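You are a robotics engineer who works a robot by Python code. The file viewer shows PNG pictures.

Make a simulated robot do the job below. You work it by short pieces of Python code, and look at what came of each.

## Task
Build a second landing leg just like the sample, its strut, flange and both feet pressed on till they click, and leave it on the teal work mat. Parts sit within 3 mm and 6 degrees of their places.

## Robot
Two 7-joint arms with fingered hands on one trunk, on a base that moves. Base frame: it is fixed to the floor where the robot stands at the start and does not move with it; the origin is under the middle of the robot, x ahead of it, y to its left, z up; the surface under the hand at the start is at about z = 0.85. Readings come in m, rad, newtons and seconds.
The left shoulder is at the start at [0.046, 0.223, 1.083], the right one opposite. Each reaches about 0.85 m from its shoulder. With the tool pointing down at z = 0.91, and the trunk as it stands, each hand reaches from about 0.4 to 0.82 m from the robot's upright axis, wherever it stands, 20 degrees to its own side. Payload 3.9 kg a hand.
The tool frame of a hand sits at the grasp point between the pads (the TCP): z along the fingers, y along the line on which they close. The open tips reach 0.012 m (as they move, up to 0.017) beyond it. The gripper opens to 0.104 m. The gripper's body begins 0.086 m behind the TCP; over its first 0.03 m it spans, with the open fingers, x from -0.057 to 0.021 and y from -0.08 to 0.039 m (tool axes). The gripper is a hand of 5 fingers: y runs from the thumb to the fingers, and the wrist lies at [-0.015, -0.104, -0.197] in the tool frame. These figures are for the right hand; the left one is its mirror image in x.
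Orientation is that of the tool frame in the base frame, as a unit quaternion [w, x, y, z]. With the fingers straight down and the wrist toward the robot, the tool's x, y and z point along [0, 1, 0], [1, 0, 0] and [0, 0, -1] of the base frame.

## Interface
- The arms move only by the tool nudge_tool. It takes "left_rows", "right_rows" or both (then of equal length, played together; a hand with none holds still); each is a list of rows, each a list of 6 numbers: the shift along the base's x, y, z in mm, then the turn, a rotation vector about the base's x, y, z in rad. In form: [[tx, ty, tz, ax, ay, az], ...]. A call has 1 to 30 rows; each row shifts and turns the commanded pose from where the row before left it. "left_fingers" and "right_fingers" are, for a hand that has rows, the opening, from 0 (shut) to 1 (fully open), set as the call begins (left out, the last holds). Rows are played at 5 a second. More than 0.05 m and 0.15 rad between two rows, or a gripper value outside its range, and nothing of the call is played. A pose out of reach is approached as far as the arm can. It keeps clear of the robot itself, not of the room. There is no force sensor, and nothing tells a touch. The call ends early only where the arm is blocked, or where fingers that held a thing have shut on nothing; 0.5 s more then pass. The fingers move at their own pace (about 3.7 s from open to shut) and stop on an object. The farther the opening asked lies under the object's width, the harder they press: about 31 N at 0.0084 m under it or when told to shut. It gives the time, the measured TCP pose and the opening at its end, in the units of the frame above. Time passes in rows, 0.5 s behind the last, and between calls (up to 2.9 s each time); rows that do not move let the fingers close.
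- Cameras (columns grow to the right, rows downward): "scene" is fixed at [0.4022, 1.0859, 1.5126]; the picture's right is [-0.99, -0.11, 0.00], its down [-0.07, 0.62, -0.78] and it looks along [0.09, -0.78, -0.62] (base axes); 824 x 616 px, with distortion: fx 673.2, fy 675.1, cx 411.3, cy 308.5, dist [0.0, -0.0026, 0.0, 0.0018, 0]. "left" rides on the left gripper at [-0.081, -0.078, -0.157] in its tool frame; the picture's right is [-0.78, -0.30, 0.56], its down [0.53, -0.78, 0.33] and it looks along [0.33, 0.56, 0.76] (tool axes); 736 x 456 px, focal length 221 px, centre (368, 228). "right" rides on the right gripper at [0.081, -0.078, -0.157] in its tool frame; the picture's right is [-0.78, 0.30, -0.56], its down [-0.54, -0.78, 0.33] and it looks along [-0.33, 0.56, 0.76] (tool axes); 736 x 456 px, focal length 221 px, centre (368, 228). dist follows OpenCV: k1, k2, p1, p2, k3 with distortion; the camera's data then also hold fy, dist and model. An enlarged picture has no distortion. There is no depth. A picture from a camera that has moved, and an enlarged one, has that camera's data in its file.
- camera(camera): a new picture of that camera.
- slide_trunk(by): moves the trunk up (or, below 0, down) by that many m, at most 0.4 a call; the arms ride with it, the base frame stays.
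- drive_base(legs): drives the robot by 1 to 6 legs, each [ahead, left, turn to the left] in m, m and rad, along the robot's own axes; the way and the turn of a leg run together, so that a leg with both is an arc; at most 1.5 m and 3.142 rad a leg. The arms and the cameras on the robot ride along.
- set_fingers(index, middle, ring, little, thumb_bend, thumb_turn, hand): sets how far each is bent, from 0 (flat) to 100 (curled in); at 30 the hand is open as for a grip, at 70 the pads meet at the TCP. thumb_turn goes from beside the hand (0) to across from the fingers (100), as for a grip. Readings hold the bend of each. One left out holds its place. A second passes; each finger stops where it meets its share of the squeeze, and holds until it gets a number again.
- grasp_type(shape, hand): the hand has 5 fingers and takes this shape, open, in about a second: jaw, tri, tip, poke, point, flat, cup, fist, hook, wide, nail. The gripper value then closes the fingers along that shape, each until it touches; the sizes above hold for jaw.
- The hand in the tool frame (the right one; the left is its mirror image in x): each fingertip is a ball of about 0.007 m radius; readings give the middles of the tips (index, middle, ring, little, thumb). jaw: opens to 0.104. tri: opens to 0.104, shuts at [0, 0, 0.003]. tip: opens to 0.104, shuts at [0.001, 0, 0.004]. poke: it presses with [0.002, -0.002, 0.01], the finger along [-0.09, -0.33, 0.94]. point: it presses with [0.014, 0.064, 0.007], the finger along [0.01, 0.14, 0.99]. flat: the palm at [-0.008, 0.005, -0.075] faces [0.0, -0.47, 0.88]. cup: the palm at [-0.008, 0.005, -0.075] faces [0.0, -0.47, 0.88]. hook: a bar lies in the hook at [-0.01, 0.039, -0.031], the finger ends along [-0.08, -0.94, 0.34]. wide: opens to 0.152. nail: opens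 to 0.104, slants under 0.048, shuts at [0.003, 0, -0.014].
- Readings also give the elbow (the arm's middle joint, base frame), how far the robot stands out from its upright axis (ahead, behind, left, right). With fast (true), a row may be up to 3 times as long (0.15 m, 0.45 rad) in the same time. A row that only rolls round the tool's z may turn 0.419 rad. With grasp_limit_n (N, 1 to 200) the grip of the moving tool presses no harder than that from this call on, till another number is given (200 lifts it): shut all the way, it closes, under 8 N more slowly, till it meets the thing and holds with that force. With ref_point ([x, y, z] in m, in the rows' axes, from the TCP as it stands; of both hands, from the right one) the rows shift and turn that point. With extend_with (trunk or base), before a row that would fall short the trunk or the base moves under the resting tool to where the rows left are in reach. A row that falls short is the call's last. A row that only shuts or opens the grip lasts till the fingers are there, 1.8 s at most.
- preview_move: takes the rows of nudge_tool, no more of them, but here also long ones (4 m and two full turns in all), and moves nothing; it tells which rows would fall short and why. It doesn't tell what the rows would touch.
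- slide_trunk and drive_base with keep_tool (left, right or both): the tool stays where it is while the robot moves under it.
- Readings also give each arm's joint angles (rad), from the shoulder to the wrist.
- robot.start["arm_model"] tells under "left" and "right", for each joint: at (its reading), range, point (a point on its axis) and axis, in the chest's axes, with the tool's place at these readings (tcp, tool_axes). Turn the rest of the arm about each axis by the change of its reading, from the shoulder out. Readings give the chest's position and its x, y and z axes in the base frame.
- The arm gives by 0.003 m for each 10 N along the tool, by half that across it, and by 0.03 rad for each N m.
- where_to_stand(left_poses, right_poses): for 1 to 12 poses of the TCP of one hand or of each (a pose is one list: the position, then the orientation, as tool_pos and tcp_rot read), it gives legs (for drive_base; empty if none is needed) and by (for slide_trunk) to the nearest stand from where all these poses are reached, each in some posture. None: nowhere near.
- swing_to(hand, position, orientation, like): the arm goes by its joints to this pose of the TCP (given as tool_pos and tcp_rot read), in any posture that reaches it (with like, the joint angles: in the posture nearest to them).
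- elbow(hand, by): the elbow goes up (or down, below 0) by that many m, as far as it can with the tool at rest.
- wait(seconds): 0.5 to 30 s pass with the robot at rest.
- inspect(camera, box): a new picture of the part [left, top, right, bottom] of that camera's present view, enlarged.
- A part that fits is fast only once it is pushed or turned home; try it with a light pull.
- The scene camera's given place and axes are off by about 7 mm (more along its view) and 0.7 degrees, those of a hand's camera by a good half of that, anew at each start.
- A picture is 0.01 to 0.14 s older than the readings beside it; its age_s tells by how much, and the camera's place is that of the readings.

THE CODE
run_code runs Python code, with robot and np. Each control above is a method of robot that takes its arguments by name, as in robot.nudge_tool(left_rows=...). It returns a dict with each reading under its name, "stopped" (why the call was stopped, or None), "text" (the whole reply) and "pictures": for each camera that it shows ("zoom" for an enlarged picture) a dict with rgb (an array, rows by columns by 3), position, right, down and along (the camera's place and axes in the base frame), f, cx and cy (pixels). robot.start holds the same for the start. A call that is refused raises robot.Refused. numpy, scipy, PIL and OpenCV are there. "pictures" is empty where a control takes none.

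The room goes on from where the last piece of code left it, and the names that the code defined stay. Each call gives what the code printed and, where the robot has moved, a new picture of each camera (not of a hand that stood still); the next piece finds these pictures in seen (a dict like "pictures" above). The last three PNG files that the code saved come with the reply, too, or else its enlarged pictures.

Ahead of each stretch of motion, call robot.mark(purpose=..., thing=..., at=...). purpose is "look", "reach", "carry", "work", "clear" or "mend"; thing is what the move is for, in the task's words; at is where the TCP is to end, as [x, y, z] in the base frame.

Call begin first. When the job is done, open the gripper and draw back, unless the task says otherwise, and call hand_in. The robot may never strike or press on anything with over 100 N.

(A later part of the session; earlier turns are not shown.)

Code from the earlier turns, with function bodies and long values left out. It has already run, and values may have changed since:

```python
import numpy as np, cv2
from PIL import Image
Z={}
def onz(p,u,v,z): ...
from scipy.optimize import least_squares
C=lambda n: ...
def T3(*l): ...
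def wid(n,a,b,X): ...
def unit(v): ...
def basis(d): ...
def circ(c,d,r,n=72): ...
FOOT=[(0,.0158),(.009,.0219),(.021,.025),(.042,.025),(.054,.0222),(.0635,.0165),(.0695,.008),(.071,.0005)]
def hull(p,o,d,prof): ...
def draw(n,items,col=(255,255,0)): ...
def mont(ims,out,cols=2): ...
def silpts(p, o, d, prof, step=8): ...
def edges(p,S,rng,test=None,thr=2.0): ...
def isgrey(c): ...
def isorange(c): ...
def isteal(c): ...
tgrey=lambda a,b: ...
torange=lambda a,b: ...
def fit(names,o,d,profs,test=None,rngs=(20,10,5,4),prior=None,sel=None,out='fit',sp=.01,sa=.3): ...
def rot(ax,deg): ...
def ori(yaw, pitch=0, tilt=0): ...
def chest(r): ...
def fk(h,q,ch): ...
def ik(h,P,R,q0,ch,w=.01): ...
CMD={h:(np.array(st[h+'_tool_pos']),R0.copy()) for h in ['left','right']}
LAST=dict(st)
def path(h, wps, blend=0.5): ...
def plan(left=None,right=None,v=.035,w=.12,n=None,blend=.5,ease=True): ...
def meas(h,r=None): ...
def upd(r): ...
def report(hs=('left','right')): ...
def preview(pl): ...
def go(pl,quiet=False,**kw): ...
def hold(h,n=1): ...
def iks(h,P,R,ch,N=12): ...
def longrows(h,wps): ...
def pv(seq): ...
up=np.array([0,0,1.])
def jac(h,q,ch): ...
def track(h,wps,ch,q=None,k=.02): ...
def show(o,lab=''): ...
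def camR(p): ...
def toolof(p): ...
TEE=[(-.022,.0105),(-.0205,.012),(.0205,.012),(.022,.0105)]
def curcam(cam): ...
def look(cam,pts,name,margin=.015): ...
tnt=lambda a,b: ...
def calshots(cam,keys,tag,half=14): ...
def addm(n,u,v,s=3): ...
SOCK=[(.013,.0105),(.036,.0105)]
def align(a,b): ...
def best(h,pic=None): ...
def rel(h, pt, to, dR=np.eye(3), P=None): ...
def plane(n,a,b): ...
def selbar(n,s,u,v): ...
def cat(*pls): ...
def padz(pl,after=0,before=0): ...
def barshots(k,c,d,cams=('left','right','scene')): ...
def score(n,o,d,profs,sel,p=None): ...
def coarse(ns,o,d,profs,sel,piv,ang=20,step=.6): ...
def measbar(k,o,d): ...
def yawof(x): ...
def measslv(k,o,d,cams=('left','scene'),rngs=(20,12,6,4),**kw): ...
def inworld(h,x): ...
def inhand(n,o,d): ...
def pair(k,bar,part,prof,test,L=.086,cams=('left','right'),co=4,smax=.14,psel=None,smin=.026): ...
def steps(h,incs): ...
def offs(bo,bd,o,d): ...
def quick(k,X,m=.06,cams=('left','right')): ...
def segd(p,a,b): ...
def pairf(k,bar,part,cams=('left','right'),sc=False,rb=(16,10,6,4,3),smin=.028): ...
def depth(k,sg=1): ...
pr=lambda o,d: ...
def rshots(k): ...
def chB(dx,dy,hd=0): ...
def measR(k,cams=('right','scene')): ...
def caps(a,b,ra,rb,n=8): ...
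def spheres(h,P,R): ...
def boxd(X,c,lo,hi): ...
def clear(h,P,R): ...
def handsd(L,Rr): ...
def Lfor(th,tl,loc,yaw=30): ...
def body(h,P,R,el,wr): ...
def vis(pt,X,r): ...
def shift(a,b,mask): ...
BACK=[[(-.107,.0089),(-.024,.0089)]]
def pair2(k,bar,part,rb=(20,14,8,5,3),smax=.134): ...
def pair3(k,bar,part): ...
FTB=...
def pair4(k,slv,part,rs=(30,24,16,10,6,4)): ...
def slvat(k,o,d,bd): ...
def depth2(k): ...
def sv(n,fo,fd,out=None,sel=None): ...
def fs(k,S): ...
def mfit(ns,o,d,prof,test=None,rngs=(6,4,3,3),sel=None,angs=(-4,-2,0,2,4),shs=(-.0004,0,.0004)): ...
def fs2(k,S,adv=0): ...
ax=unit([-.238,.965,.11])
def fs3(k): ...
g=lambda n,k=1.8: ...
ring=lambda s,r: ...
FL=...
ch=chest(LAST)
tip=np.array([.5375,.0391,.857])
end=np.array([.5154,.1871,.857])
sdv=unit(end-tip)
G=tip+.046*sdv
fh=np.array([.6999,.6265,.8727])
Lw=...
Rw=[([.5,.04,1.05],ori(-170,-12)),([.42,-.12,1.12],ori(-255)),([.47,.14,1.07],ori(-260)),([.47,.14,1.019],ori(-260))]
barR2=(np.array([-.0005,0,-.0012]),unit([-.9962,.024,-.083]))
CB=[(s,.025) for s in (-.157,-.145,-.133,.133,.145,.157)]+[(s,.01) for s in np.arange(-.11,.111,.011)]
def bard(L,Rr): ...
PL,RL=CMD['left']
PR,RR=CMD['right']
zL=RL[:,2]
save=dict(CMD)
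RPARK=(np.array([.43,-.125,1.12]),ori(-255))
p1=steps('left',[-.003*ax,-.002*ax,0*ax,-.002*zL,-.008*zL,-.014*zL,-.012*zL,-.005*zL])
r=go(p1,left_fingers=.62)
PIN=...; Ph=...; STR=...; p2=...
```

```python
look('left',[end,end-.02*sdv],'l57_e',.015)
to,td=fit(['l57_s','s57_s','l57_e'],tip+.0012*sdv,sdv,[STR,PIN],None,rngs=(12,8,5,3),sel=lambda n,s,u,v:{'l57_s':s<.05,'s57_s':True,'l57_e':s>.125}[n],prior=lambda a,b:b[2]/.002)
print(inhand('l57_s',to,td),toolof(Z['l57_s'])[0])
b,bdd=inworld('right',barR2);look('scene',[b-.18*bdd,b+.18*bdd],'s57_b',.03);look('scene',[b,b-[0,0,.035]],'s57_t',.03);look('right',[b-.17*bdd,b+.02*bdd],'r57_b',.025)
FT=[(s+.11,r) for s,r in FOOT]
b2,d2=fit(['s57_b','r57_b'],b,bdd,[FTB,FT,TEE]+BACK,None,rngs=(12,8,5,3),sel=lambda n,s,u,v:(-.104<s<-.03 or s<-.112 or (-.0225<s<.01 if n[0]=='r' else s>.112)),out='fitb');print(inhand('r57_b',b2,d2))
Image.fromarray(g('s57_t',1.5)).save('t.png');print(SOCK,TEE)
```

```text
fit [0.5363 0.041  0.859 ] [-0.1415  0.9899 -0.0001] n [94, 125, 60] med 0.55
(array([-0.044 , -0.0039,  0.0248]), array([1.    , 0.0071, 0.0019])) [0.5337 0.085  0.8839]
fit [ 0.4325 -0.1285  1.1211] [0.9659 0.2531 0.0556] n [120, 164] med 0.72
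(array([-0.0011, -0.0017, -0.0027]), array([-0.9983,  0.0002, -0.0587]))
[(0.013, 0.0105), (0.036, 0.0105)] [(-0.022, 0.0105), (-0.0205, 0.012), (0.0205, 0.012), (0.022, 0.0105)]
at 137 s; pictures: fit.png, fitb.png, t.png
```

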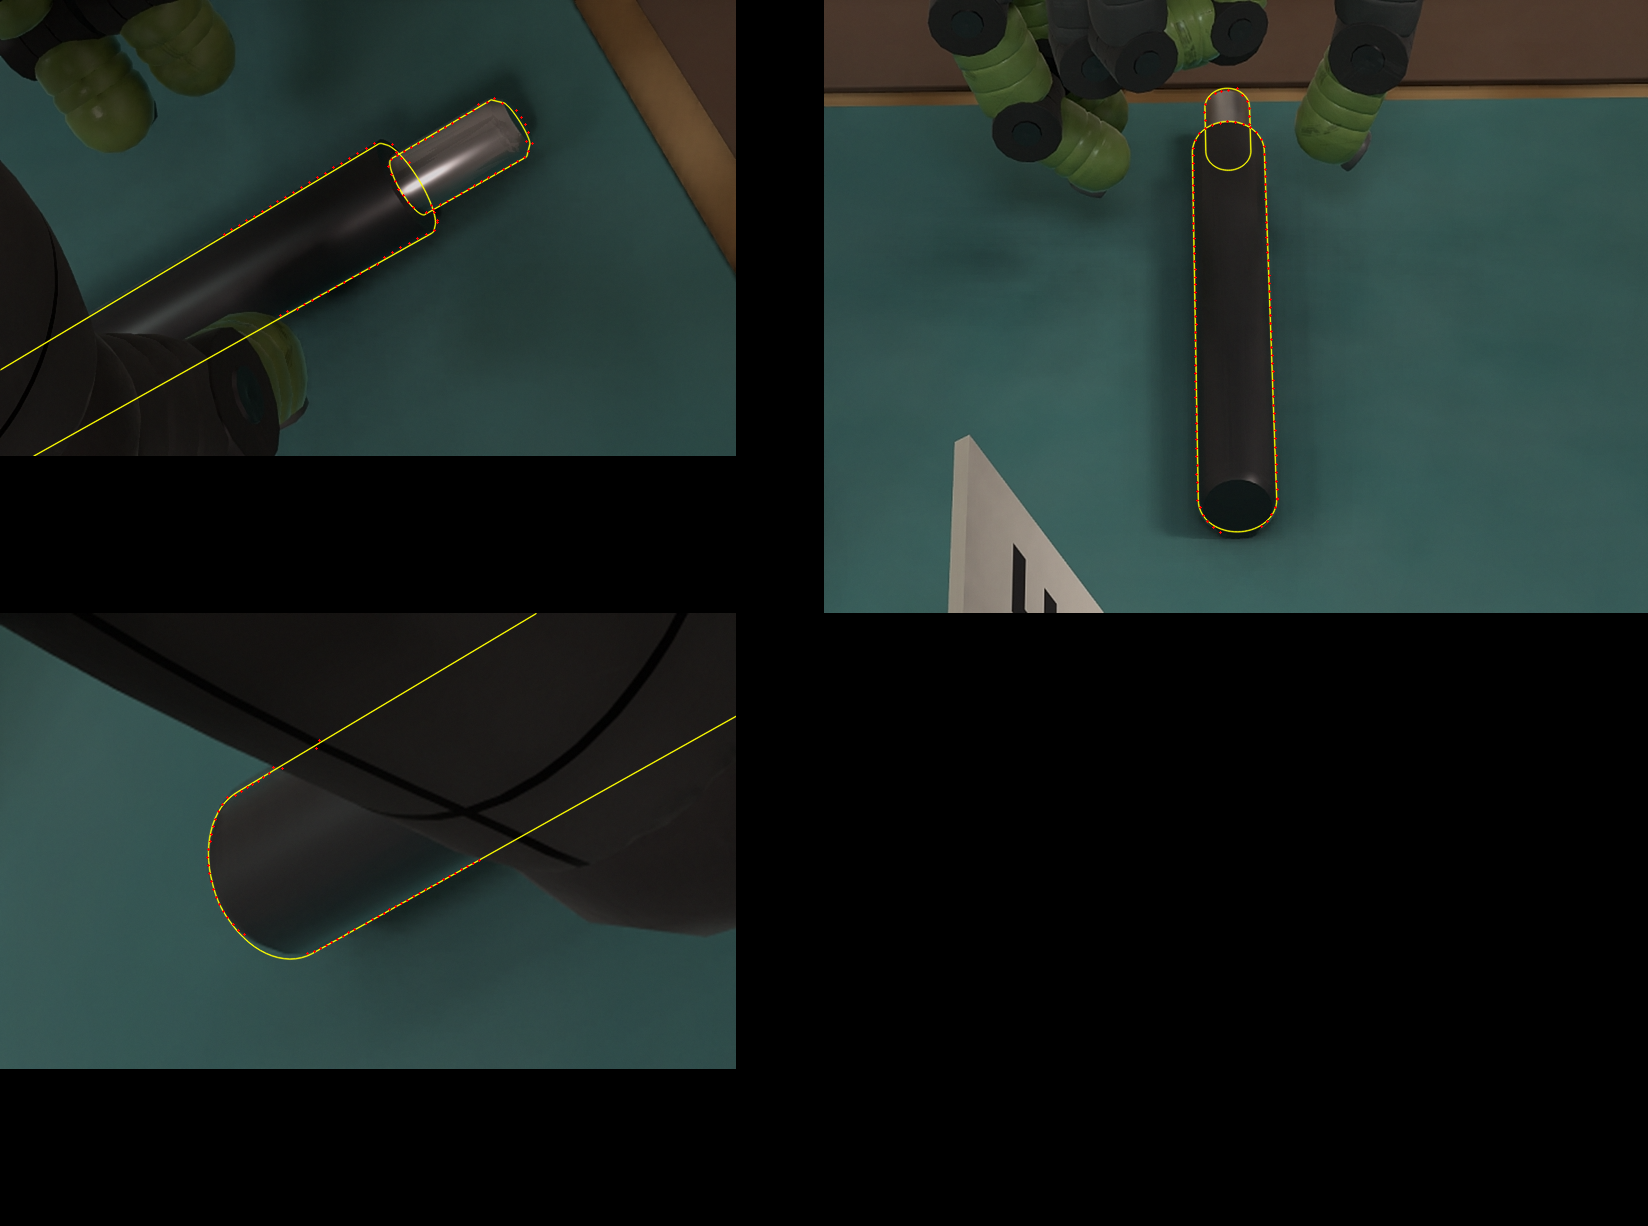

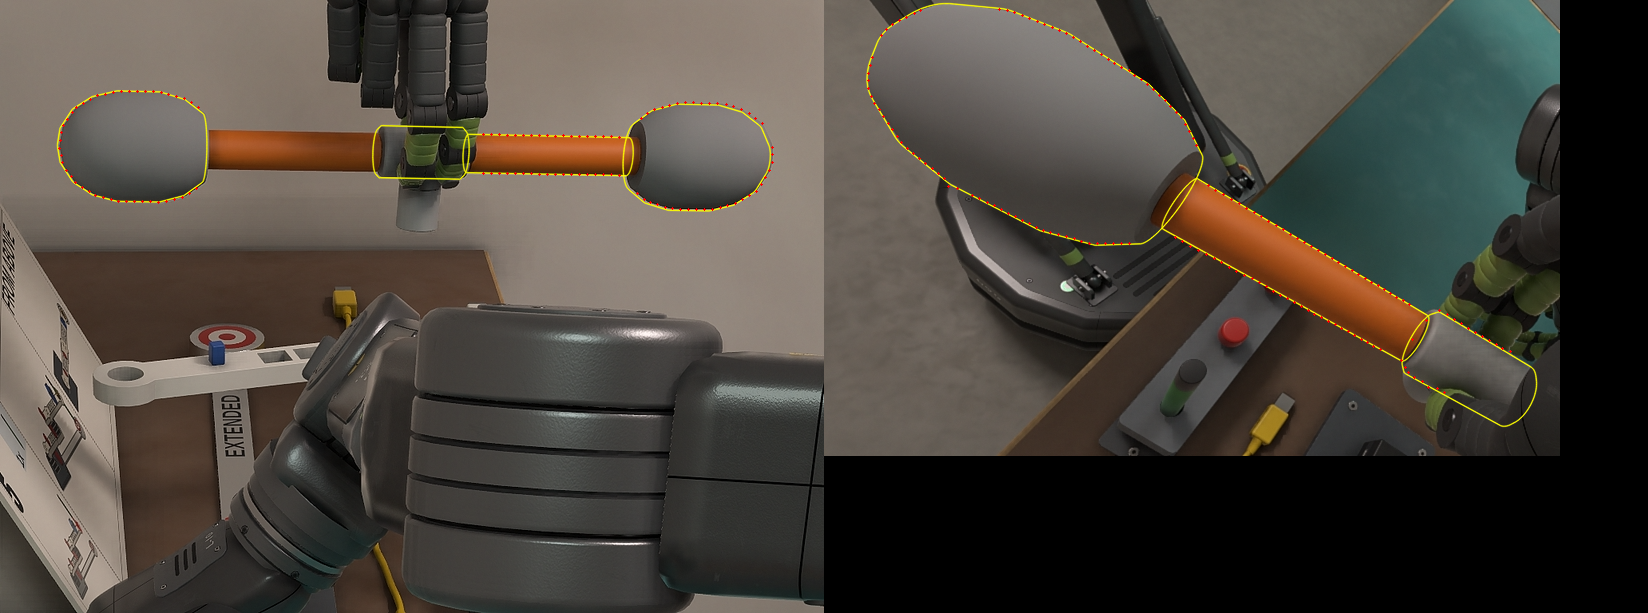

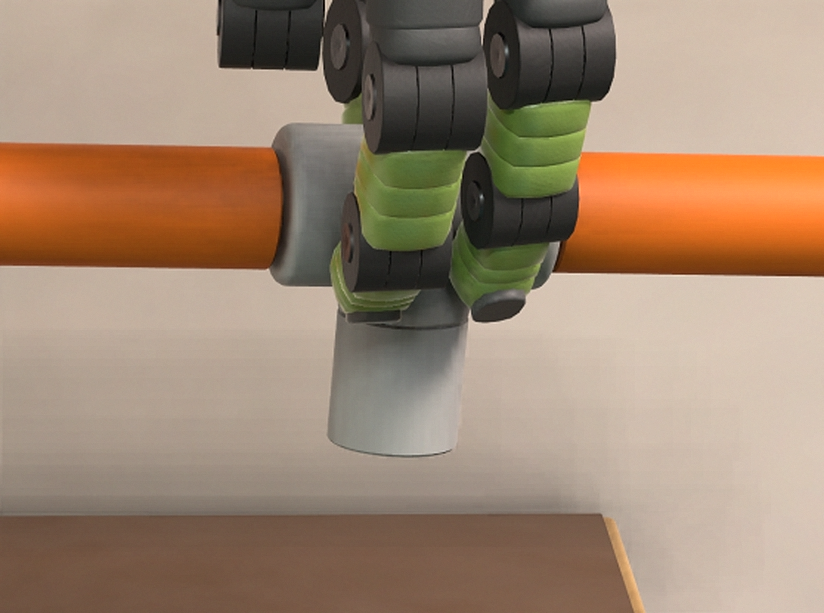

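```python
P,R=CMD['left']
dP=R@np.array([.001,-.0034,0])+[0,0,-.0215]
robot.mark(purpose='reach',thing='strut',at=(meas('left')[0]+dP).tolist())
r=go(plan(left=[(P+dP*[1,1,.55],R),(P+dP,R)],n=5))
print(LAST['left_fingertips'])
look('left',[to,to+.07*td],'l58_s',.02);look('scene',[to,to+.07*td],'s58_s',.03)
t2,d2=fit(['l58_s','s58_s'],to,td,[STR,PIN],None,rngs=(12,8,5,3),sel=lambda n,s,u,v:{'l58_s':s<.05,'s58_s':s>.04}[n],prior=lambda a,b:b[2]/.002)
print(inhand('l58_s',t2,d2))
```

```text
t 137.7 stopped None
left [0.5309 0.0869 0.8616] err mm [ 3.7  1.8 -2.1] deg [0.14 0.34 0.01] w 0.034 bend [57.0, 57.0, 95.0, 96.0, 57.0, 100.0] q [ 1.58  0.   -1.96  1.43  0.93 -1.27  1.82] elb [0.37 0.36 1.17]
[[-0.0091, 0.0238, 0.0041], [0.0076, 0.0235, 0.004], [0.0251, -0.0064, -0.0549], [0.0352, -0.0079, -0.0617], [0.0004, -0.0245, 0.0031]]
fit [0.5364 0.0411 0.8577] [-0.1449  0.9894 -0.    ] n [94, 72] med 0.47
(array([-0.0465, -0.0023,  0.0032]), array([1.    , 0.0055, 0.0025]))
at 138 s; pictures: scene, left, fit.png
```

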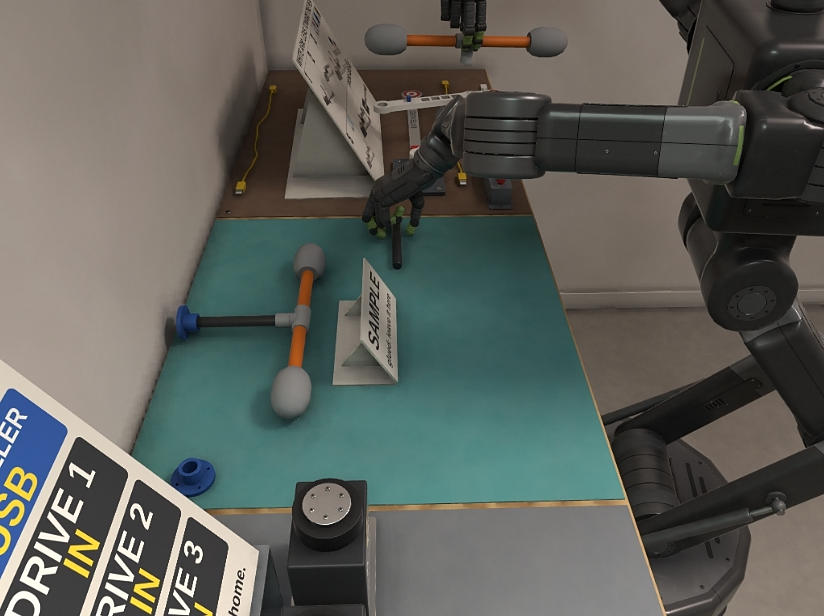

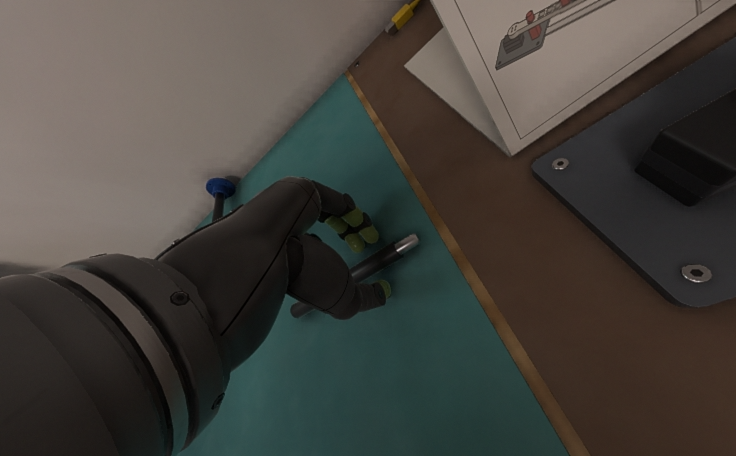

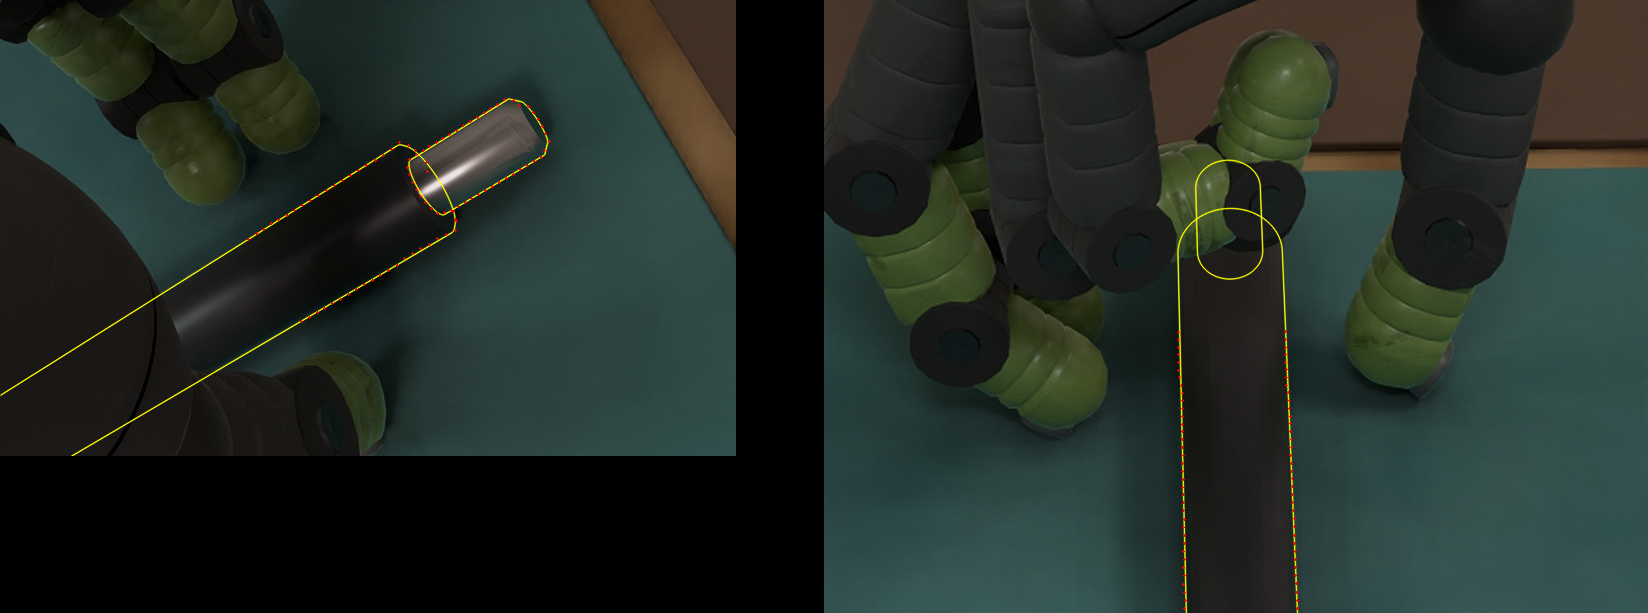

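```python
yL=CMD['left'][1][:,1]
r=go(steps('left',[-.0007*yL,-.0006*yL,0*yL,0*yL,0*yL]),left_fingers=.05,grasp_limit_n=14)
print(LAST['left_fingertips'])
look('left',[to,to+.07*td],'l59_s',.02);look('scene',[to,to+.149*td],'s59_s',.03);look('left',[end,end-.02*sdv],'l59_e',.015)
t2,d2=fit(['l59_s','s59_s','l59_e'],t2,d2,[STR,PIN],None,rngs=(20,12,8,5,3),sel=lambda n,s,u,v:{'l59_s':s<.033,'s59_s':s>.06,'l59_e':s>.125}[n])
print(inhand('l59_s',t2,d2))
```

```text
t 139.7 stopped None
left [0.5308 0.0852 0.8623] err mm [ 4.9  0.3 -1.4] deg [ 0.14  0.34 -0.06] w 0.0122 bend [66.0, 66.0, 100.0, 100.0, 65.0, 100.0] q [ 1.58  0.   -1.96  1.44  0.93 -1.27  1.82] elb [0.37 0.36 1.17]
[[-0.0096, 0.0127, 0.004], [0.0077, 0.0132, 0.0036], [0.0248, -0.0068, -0.0647], [0.0372, -0.0055, -0.0702], [-0.0005, -0.0118, 0.0025]]
fit [0.5363 0.0406 0.8594] [-0.1544  0.9879 -0.0135] n [71, 71, 78] med 0.69
(array([-0.046 , -0.0005,  0.0017]), array([ 0.9999, -0.0067,  0.0137]))
at 140 s; pictures: scene, left, fit.png
```

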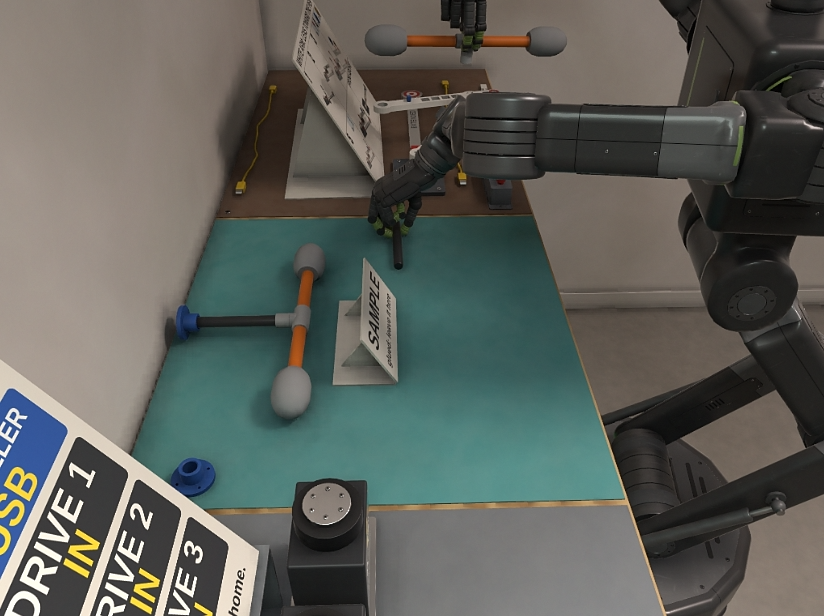

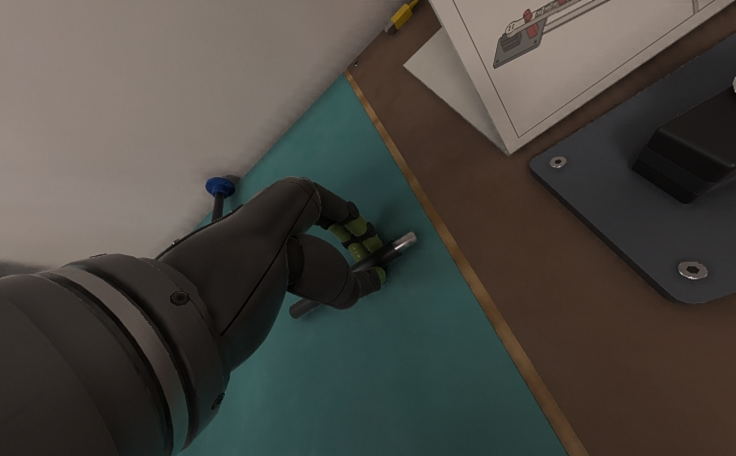

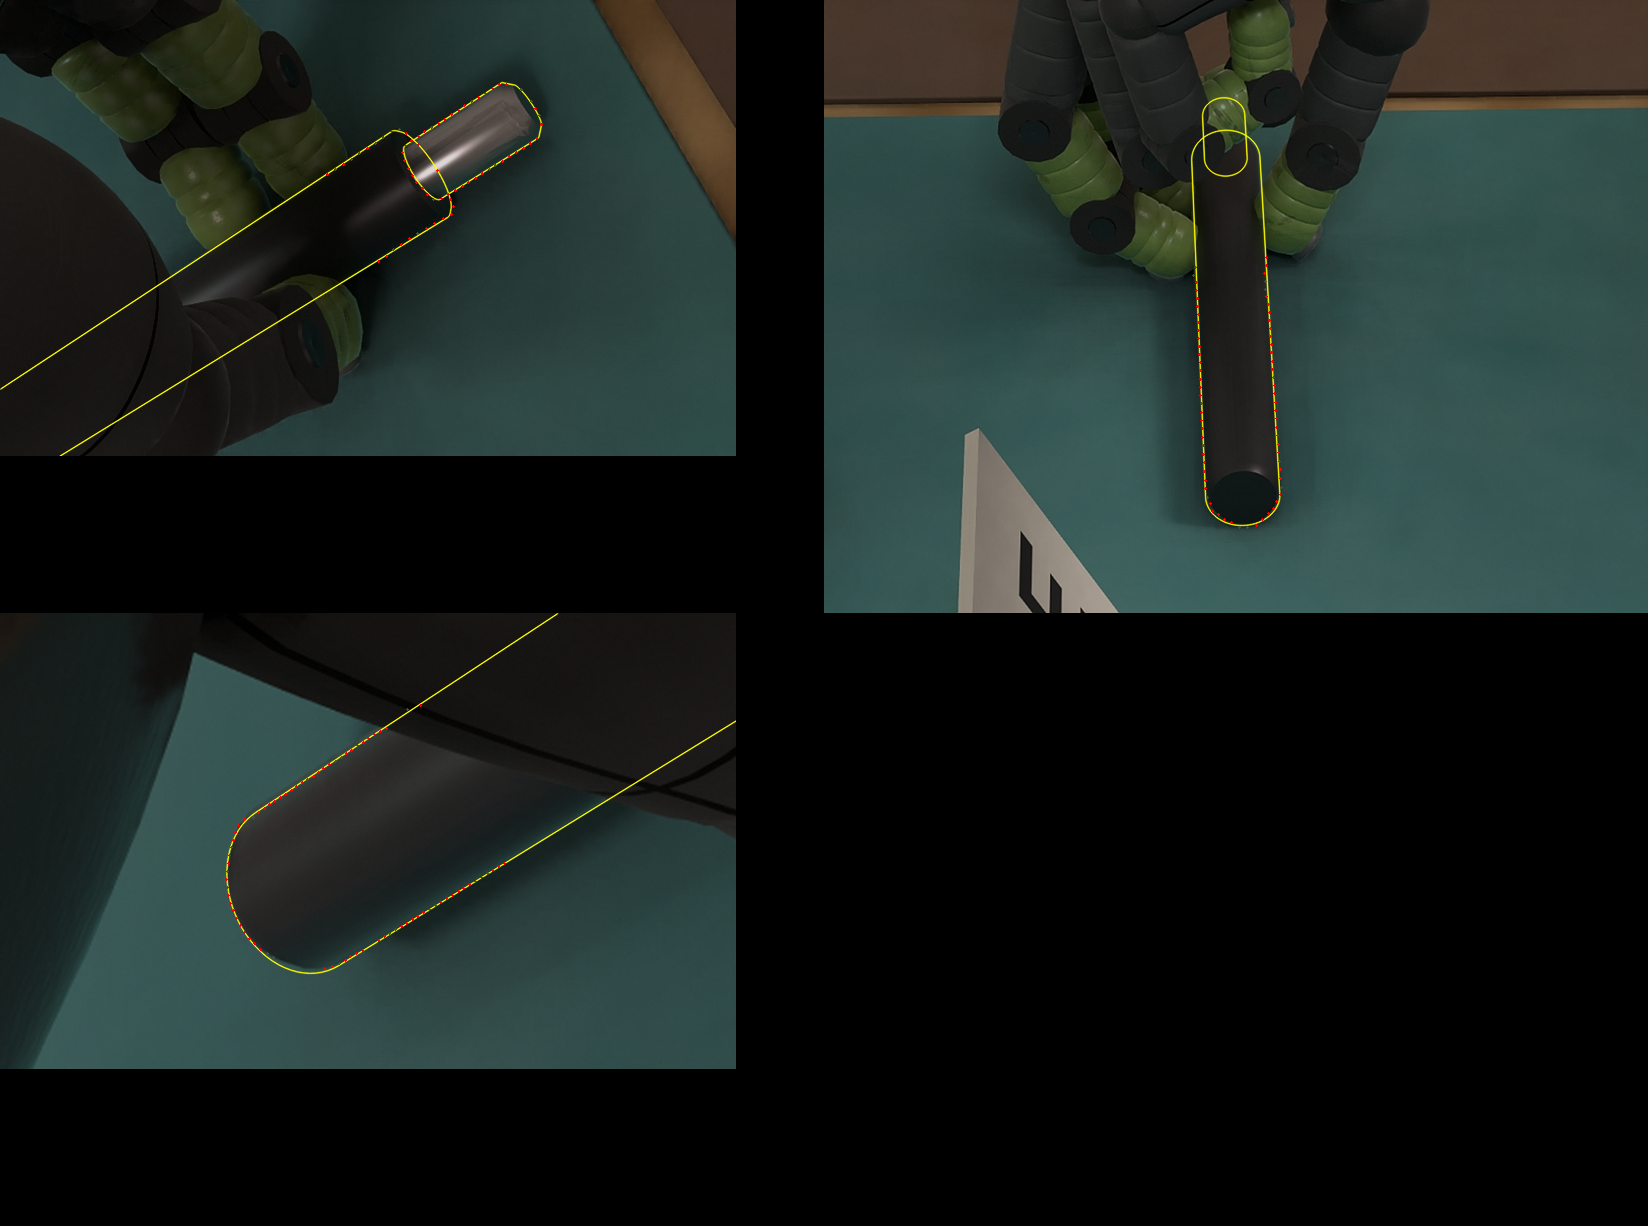

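```python
stL=inhand('l59_s',t2,d2)
RF=ori(75,0,-90);PF=fh+[0,0,.016]-RF@(stL[0]+.149*stL[1]);print(PF)
P,R=CMD['left']
wps=[(P+[0,.002,.05],R),(P+[.0,.06,.15],ori(18,0,-22)),([.585,.36,1.085],ori(48,0,-66)),(PF+[-.012,-.035,.065],ori(73,0,-89)),(PF,RF)]
pl=plan(left=wps,v=.035,w=.11)
for i in range(len(pl['left']['P'])):
    L=(pl['left']['P'][i],pl['left']['R'][i]);e=L[0]+L[1]@(stL[0]+.149*stL[1])
    print(i,L[0].round(3),'end',e.round(3),'hh',handsd(L,CMD['right']),'bar',bard(L,CMD['right']),min(clear('left',*L).items(),key=lambda x:x[1]))
preview(pl);print(pv([(w,None) for w in wps]+[((PF-[0,0,.04],RF),None)]))
show(track('left',wps+[(PF-[0,0,.04],RF)],chest(LAST)))
```

```text
[0.6967 0.6289 0.9917]
0 [0.526 0.085 0.864] end [0.509 0.187 0.86 ] hh 114 bar 108 ('sample', 88)
1 [0.526 0.085 0.877] end [0.509 0.187 0.874] hh 102 bar 100 ('sample', 89)
2 [0.526 0.088 0.903] end [0.509 0.19  0.898] hh 83 bar 89 ('sample', 93)
3 [0.526 0.101 0.935] end [0.505 0.201 0.922] hh 78 bar 98 ('sample', 100)
4 [0.526 0.116 0.964] end [0.502 0.213 0.94 ] hh 95 bar 121 ('sample', 113)
5 [0.527 0.133 0.986] end [0.5   0.227 0.953] hh 125 bar 150 ('sign', 113)
6 [0.531 0.154 1.003] end [0.5   0.243 0.961] hh 159 bar 182 ('sign', 107)
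7 [0.536 0.176 1.017] end [0.502 0.26  0.966] hh 194 bar 215 ('sign', 104)
8 [0.542 0.2   1.029] end [0.506 0.277 0.97 ] hh 229 bar 248 ('sign', 104)
9 [0.548 0.224 1.039] end [0.511 0.294 0.973] hh 263 bar 278 ('sign', 108)
10 [0.555 0.249 1.048] end [0.518 0.311 0.975] hh 295 bar 296 ('sign', 110)
11 [0.562 0.275 1.056] end [0.525 0.329 0.977] hh 328 bar 316 ('sign', 113)
12 [0.57  0.303 1.063] end [0.535 0.349 0.978] hh 359 bar 339 ('sign', 117)
13 [0.58  0.332 1.069] end [0.547 0.37  0.979] hh 391 bar 364 ('sign', 117)
14 [0.591 0.364 1.073] end [0.561 0.394 0.979] hh 422 bar 393 ('sign', 116)
15 [0.602 0.396 1.075] end [0.576 0.419 0.978] hh 445 bar 423 ('sign', 114)
16 [0.615 0.428 1.075] end [0.593 0.445 0.975] hh 466 bar 454 ('sign', 111)
17 [0.628 0.46  1.073] end [0.61  0.472 0.972] hh 487 bar 486 ('sign', 112)
18 [0.641 0.492 1.069] end [0.627 0.5   0.967] hh 507 bar 516 ('sign', 118)
19 [0.654 0.523 1.064] end [0.645 0.528 0.961] hh 528 bar 532 ('sign', 107)
20 [0.668 0.554 1.057] end [0.663 0.556 0.954] hh 550 bar 549 ('sign', 98)
21 [0.68  0.584 1.046] end [0.679 0.584 0.943] hh 572 bar 567 ('motor', 86)
22 [0.69  0.61  1.026] end [0.693 0.608 0.923] hh 594 bar 586 ('motor', 67)
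23 [0.694 0.622 1.004] end [0.697 0.62  0.901] hh 609 bar 599 ('motor', 56)
24 [0.697 0.629 0.992] end [0.7   0.626 0.889] hh 618 bar 606 ('motor', 49)
24 rows: every row is in reach
left fingertips at the last pose, as now bent (base frame): [[0.707, 0.64, 0.999], [0.707, 0.641, 0.982], [0.635, 0.64, 0.965], [0.63, 0.642, 0.953], [0.699, 0.616, 0.99]]
every row is in reach
 [ 1.59  0.06 -1.81  1.52  0.92 -1.4   1.75] err 0 elb [0.37 0.38 1.18] wr [0.42 0.09 1.11] m 0.46
 [ 1.6   0.43 -1.57  1.89  0.85 -1.4   1.97] err 0 elb [0.35 0.49 1.19] wr [0.4  0.2  1.19] m 0.61
 [ 1.05  1.04 -1.05  2.13  0.27 -1.07  2.49] err 0 elb [0.2  0.65 1.11] wr [0.38 0.41 1.15] m 0.38
 [ 0.48  0.59 -0.09  1.53 -0.25 -0.55  2.35] err 0 elb [0.18 0.56 0.95] wr [0.47 0.55 1.05] m 0.65
 [ 0.48  0.39  0.14  1.28 -0.3  -0.27  2.14] err 0 elb [0.19 0.5  0.93] wr [0.48 0.58 0.98] m 0.79
 [ 0.48  0.3   0.24  1.18 -0.28 -0.13  2.01] err 0 elb [0.19 0.48 0.92] wr [0.48 0.58 0.94] m 0.70
at 140 s; pictures: scene
```

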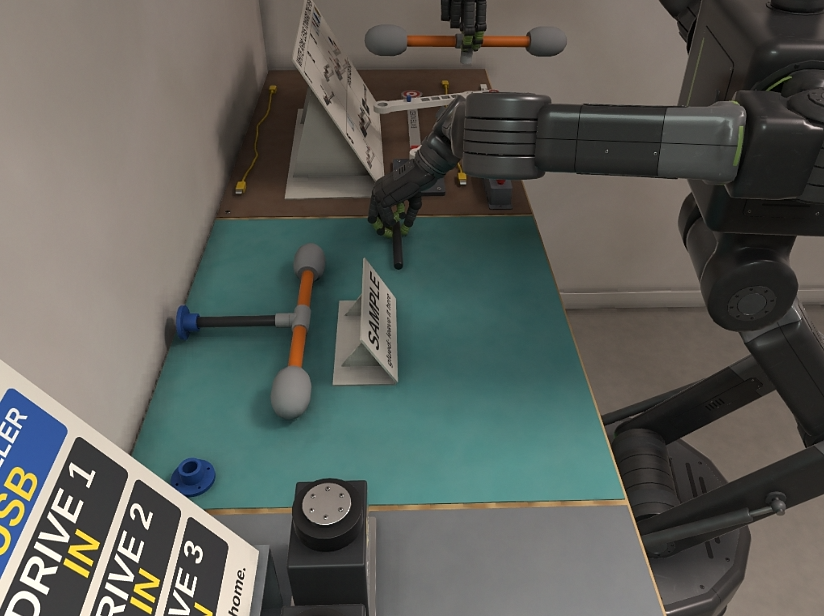

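```python
wps=[(P+[0,.002,.055],R),(P+[.0,.06,.16],ori(18,0,-22)),([.585,.36,1.095],ori(48,0,-66)),(PF+[-.012,-.03,.07],ori(73,0,-89)),(PF+[-.002,0,.002],RF)]
pl=plan(left=wps,v=.033,w=.10)
robot.mark(purpose='carry',thing='strut',at=PF.tolist())
r=go(pl)
def lookst(k):
    o,d=inworld('left',stL)
    look('left',[o,o+.04*d],'l%s_s'%k,.02);look('left',[o+.125*d,fh],'l%s_e'%k,.022);look('scene',[o,fh],'s%s_s'%k,.025);look('scene',[o+.125*d,fh-[0,0,.01]],'s%s_e'%k,.025)
    ns=['l%s_s'%k,'l%s_e'%k,'s%s_s'%k,'s%s_e'%k]
    mont([np.clip(draw(n,[(o,d,STR),(o,d,PIN),(fh,up,FL[0])])*1.6,0,255).astype(np.uint8) for n in ns],'m');return ns,o,d
ns,o,d=lookst(60)
```

```text
t 146.2 stopped None
left [0.7029 0.6315 0.9938] err mm [8.2 2.6 0.1] deg [ 0.03  0.24 -0.29] w 0.0121 bend [66.0, 66.0, 100.0, 100.0, 65.0, 100.0] q [ 0.54  0.7  -0.34  1.27 -0.66 -0.44  2.98] elb [0.18 0.58 0.97]
at 146 s; pictures: scene, left, m.png
```

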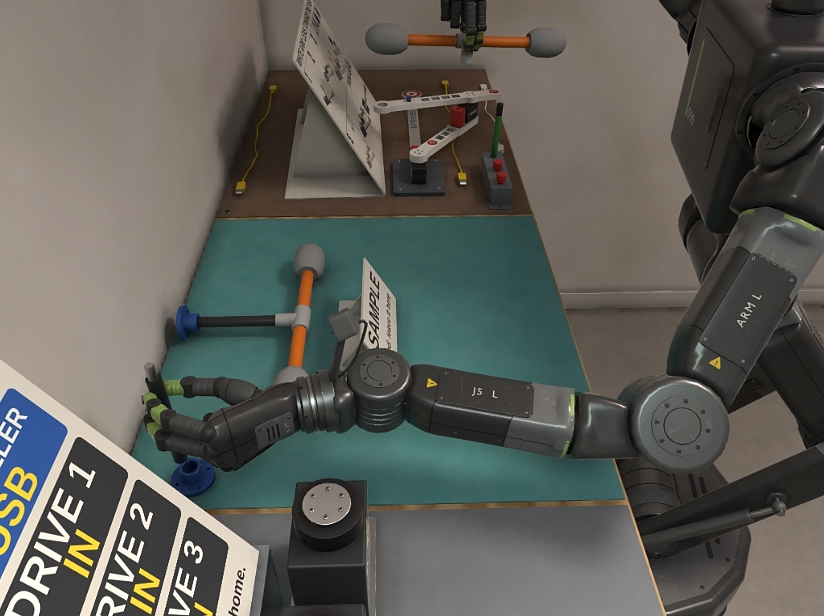

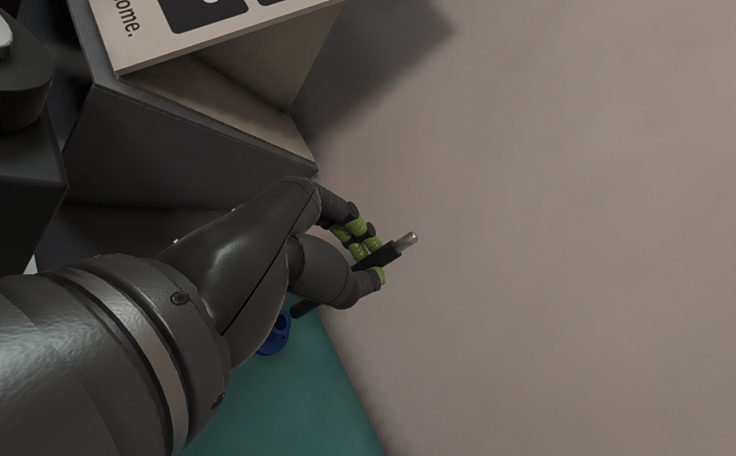

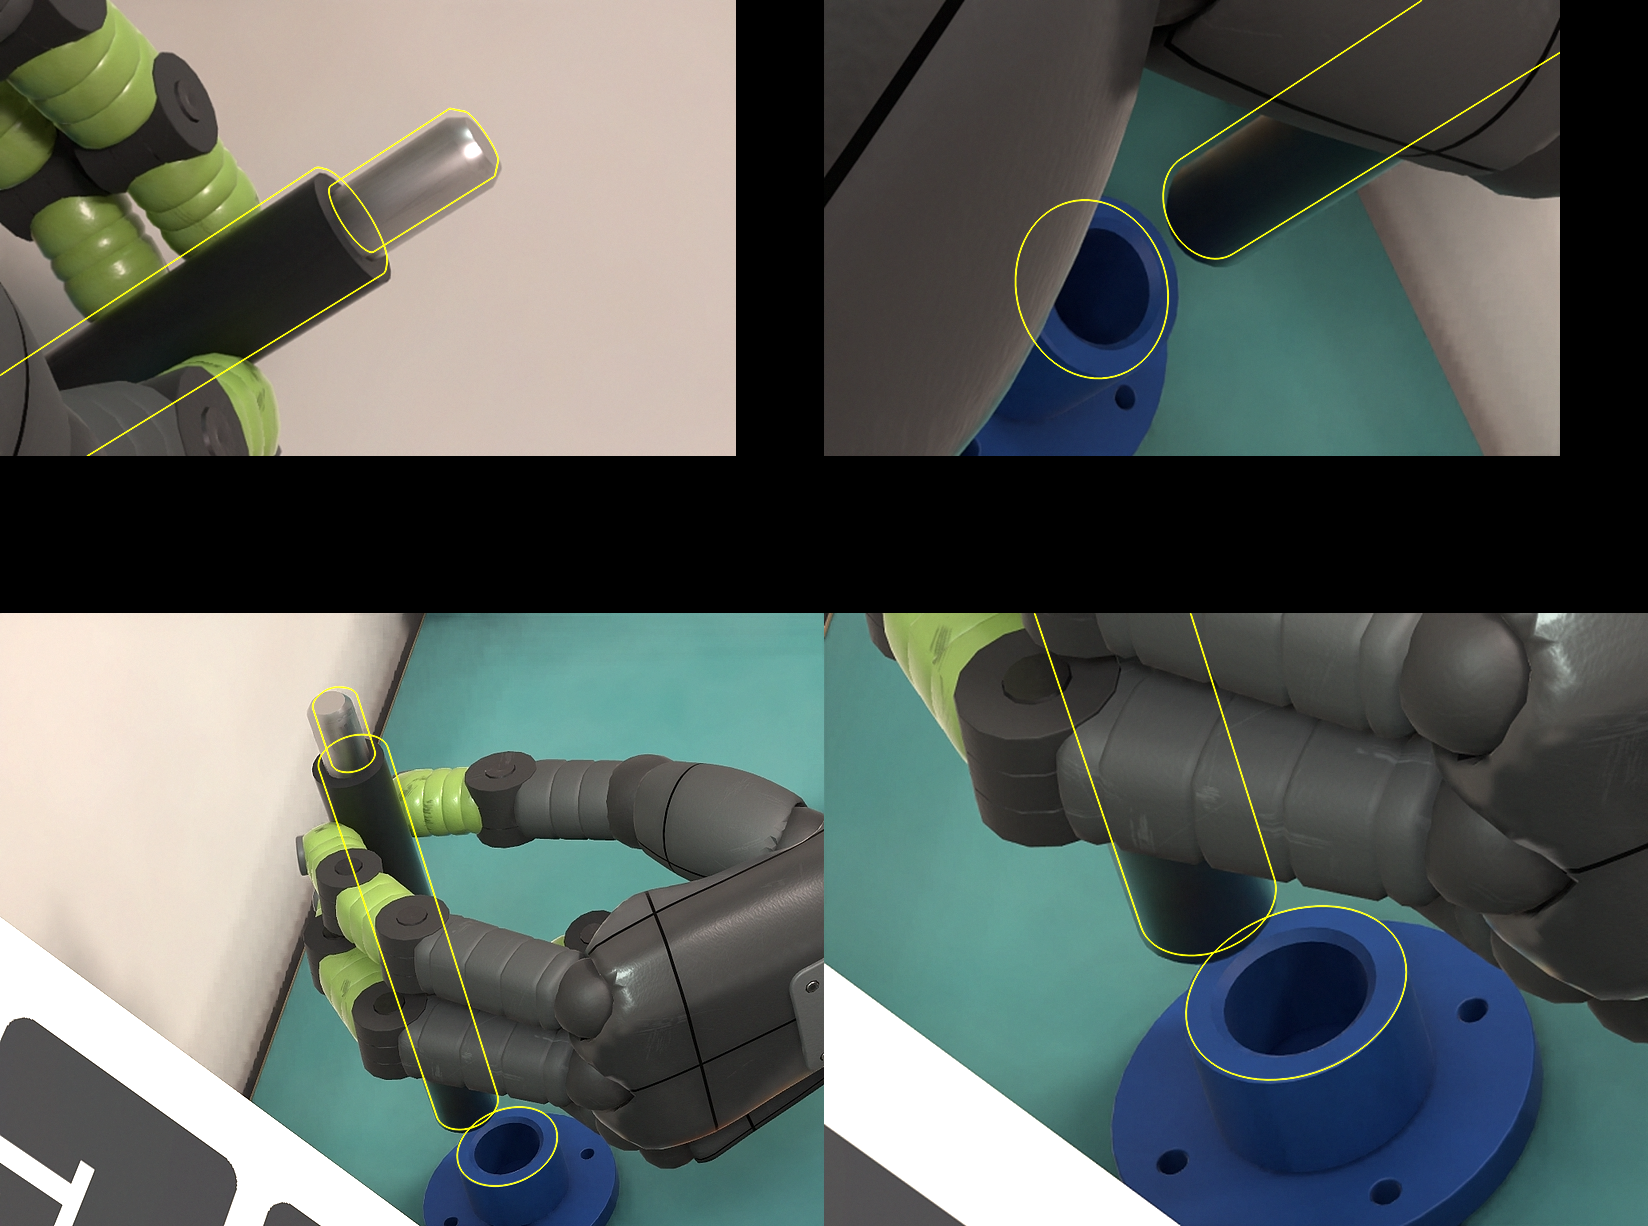

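```python
def fitst(ns,o,d,f0=None,hub=True):
    sel=lambda n,s,u,v:(s<.03 if n[-1]=='s' else (s>.122 if n[0]=='l' else s>.141))
    o,d=fit(ns,o,d,[STR,PIN],None,rngs=(16,12,8,5,3),sel=sel,out='fit')
    print('strut in L',*inhand(ns[0],o,d))
    ne=[ns[1],ns[3]]
    e,_=fit(ne,o+.149*d,d,[[(s-.149,r) for s,r in STR]],None,rngs=(8,5,3),sel=lambda n,s,u,v:sel(n,s+.149,u,v),prior=lambda a,b:(b-d)/.001,out=None)
    H={n:hull(C(n),o,d,STR) for n in ne}
    f,_=fit(ne,fh if f0 is None else f0,up,FL2,None,rngs=(10,6,4,3),prior=lambda a,b:b[:2]/.001,out='fitb',sel=lambda n,s,u,v:cv2.pointPolygonTest(H[n],(float(u),float(v)),True)<-6)
    print('end-hub',((e-f)*1000).round(2),'(whole fit)',((o+.149*d-f)*1000).round(2),'tilt',np.degrees(np.cross(d,-up)).round(2))
    return o,d,e,f
# refine the hub's ring sizes on the sharp scene picture
p=C('s56_fl')
for s,r in ((0,.01275),(0,.0094),(-.00125,.00815)):
    E=edges(p,silpts(p,fh,up,ring(s,r),step=4),6);X=np.array([onz(p,u,v,fh[2]+s) for u,v in E[:,3:5]])
    rr=least_squares(lambda x:np.hypot(X[:,0]-x[0],X[:,1]-x[1])-x[2],[fh[0],fh[1],r],loss='cauchy',f_scale=1e-4,x_scale=1e-3);print(s,r,rr.x.round(5),np.median(np.abs(rr.fun)))
FL2=[[(0,.0123),(-.0005,.01275)],ring(0,.0094),ring(-.00125,.00815)]
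o,d,e,f=fitst(ns,o,d)
```

```text
0 0.01275 [0.6999 0.6268 0.013 ] 2.323374987054337e-05
0 0.0094 [0.7002 0.6264 0.0095] 5.196155215757628e-05
-0.00125 0.00815 [0.7002 0.6265 0.0084] 1.4640067643112258e-05
fit [0.7067 0.63   1.038 ] [ 0.0015 -0.0109 -0.9999] n [73, 56, 42, 16] med 0.85
strut in L [-0.0441  0.0009  0.0045] [ 0.9999 -0.0094  0.0044]
fit [0.7069 0.6284 0.8892] [ 0.0015 -0.0109 -0.9999] n [57, 14] med 0.0
fit [0.6995 0.6272 0.8739] [-0.  0.  1.] n [47, 160] med 0.49
end-hub [ 7.34  1.17 15.29] (whole fit) [ 7.44  1.19 15.05] tilt [ 0.62  0.09 -0.  ]
at 146 s; pictures: fit.png, fitb.png
```

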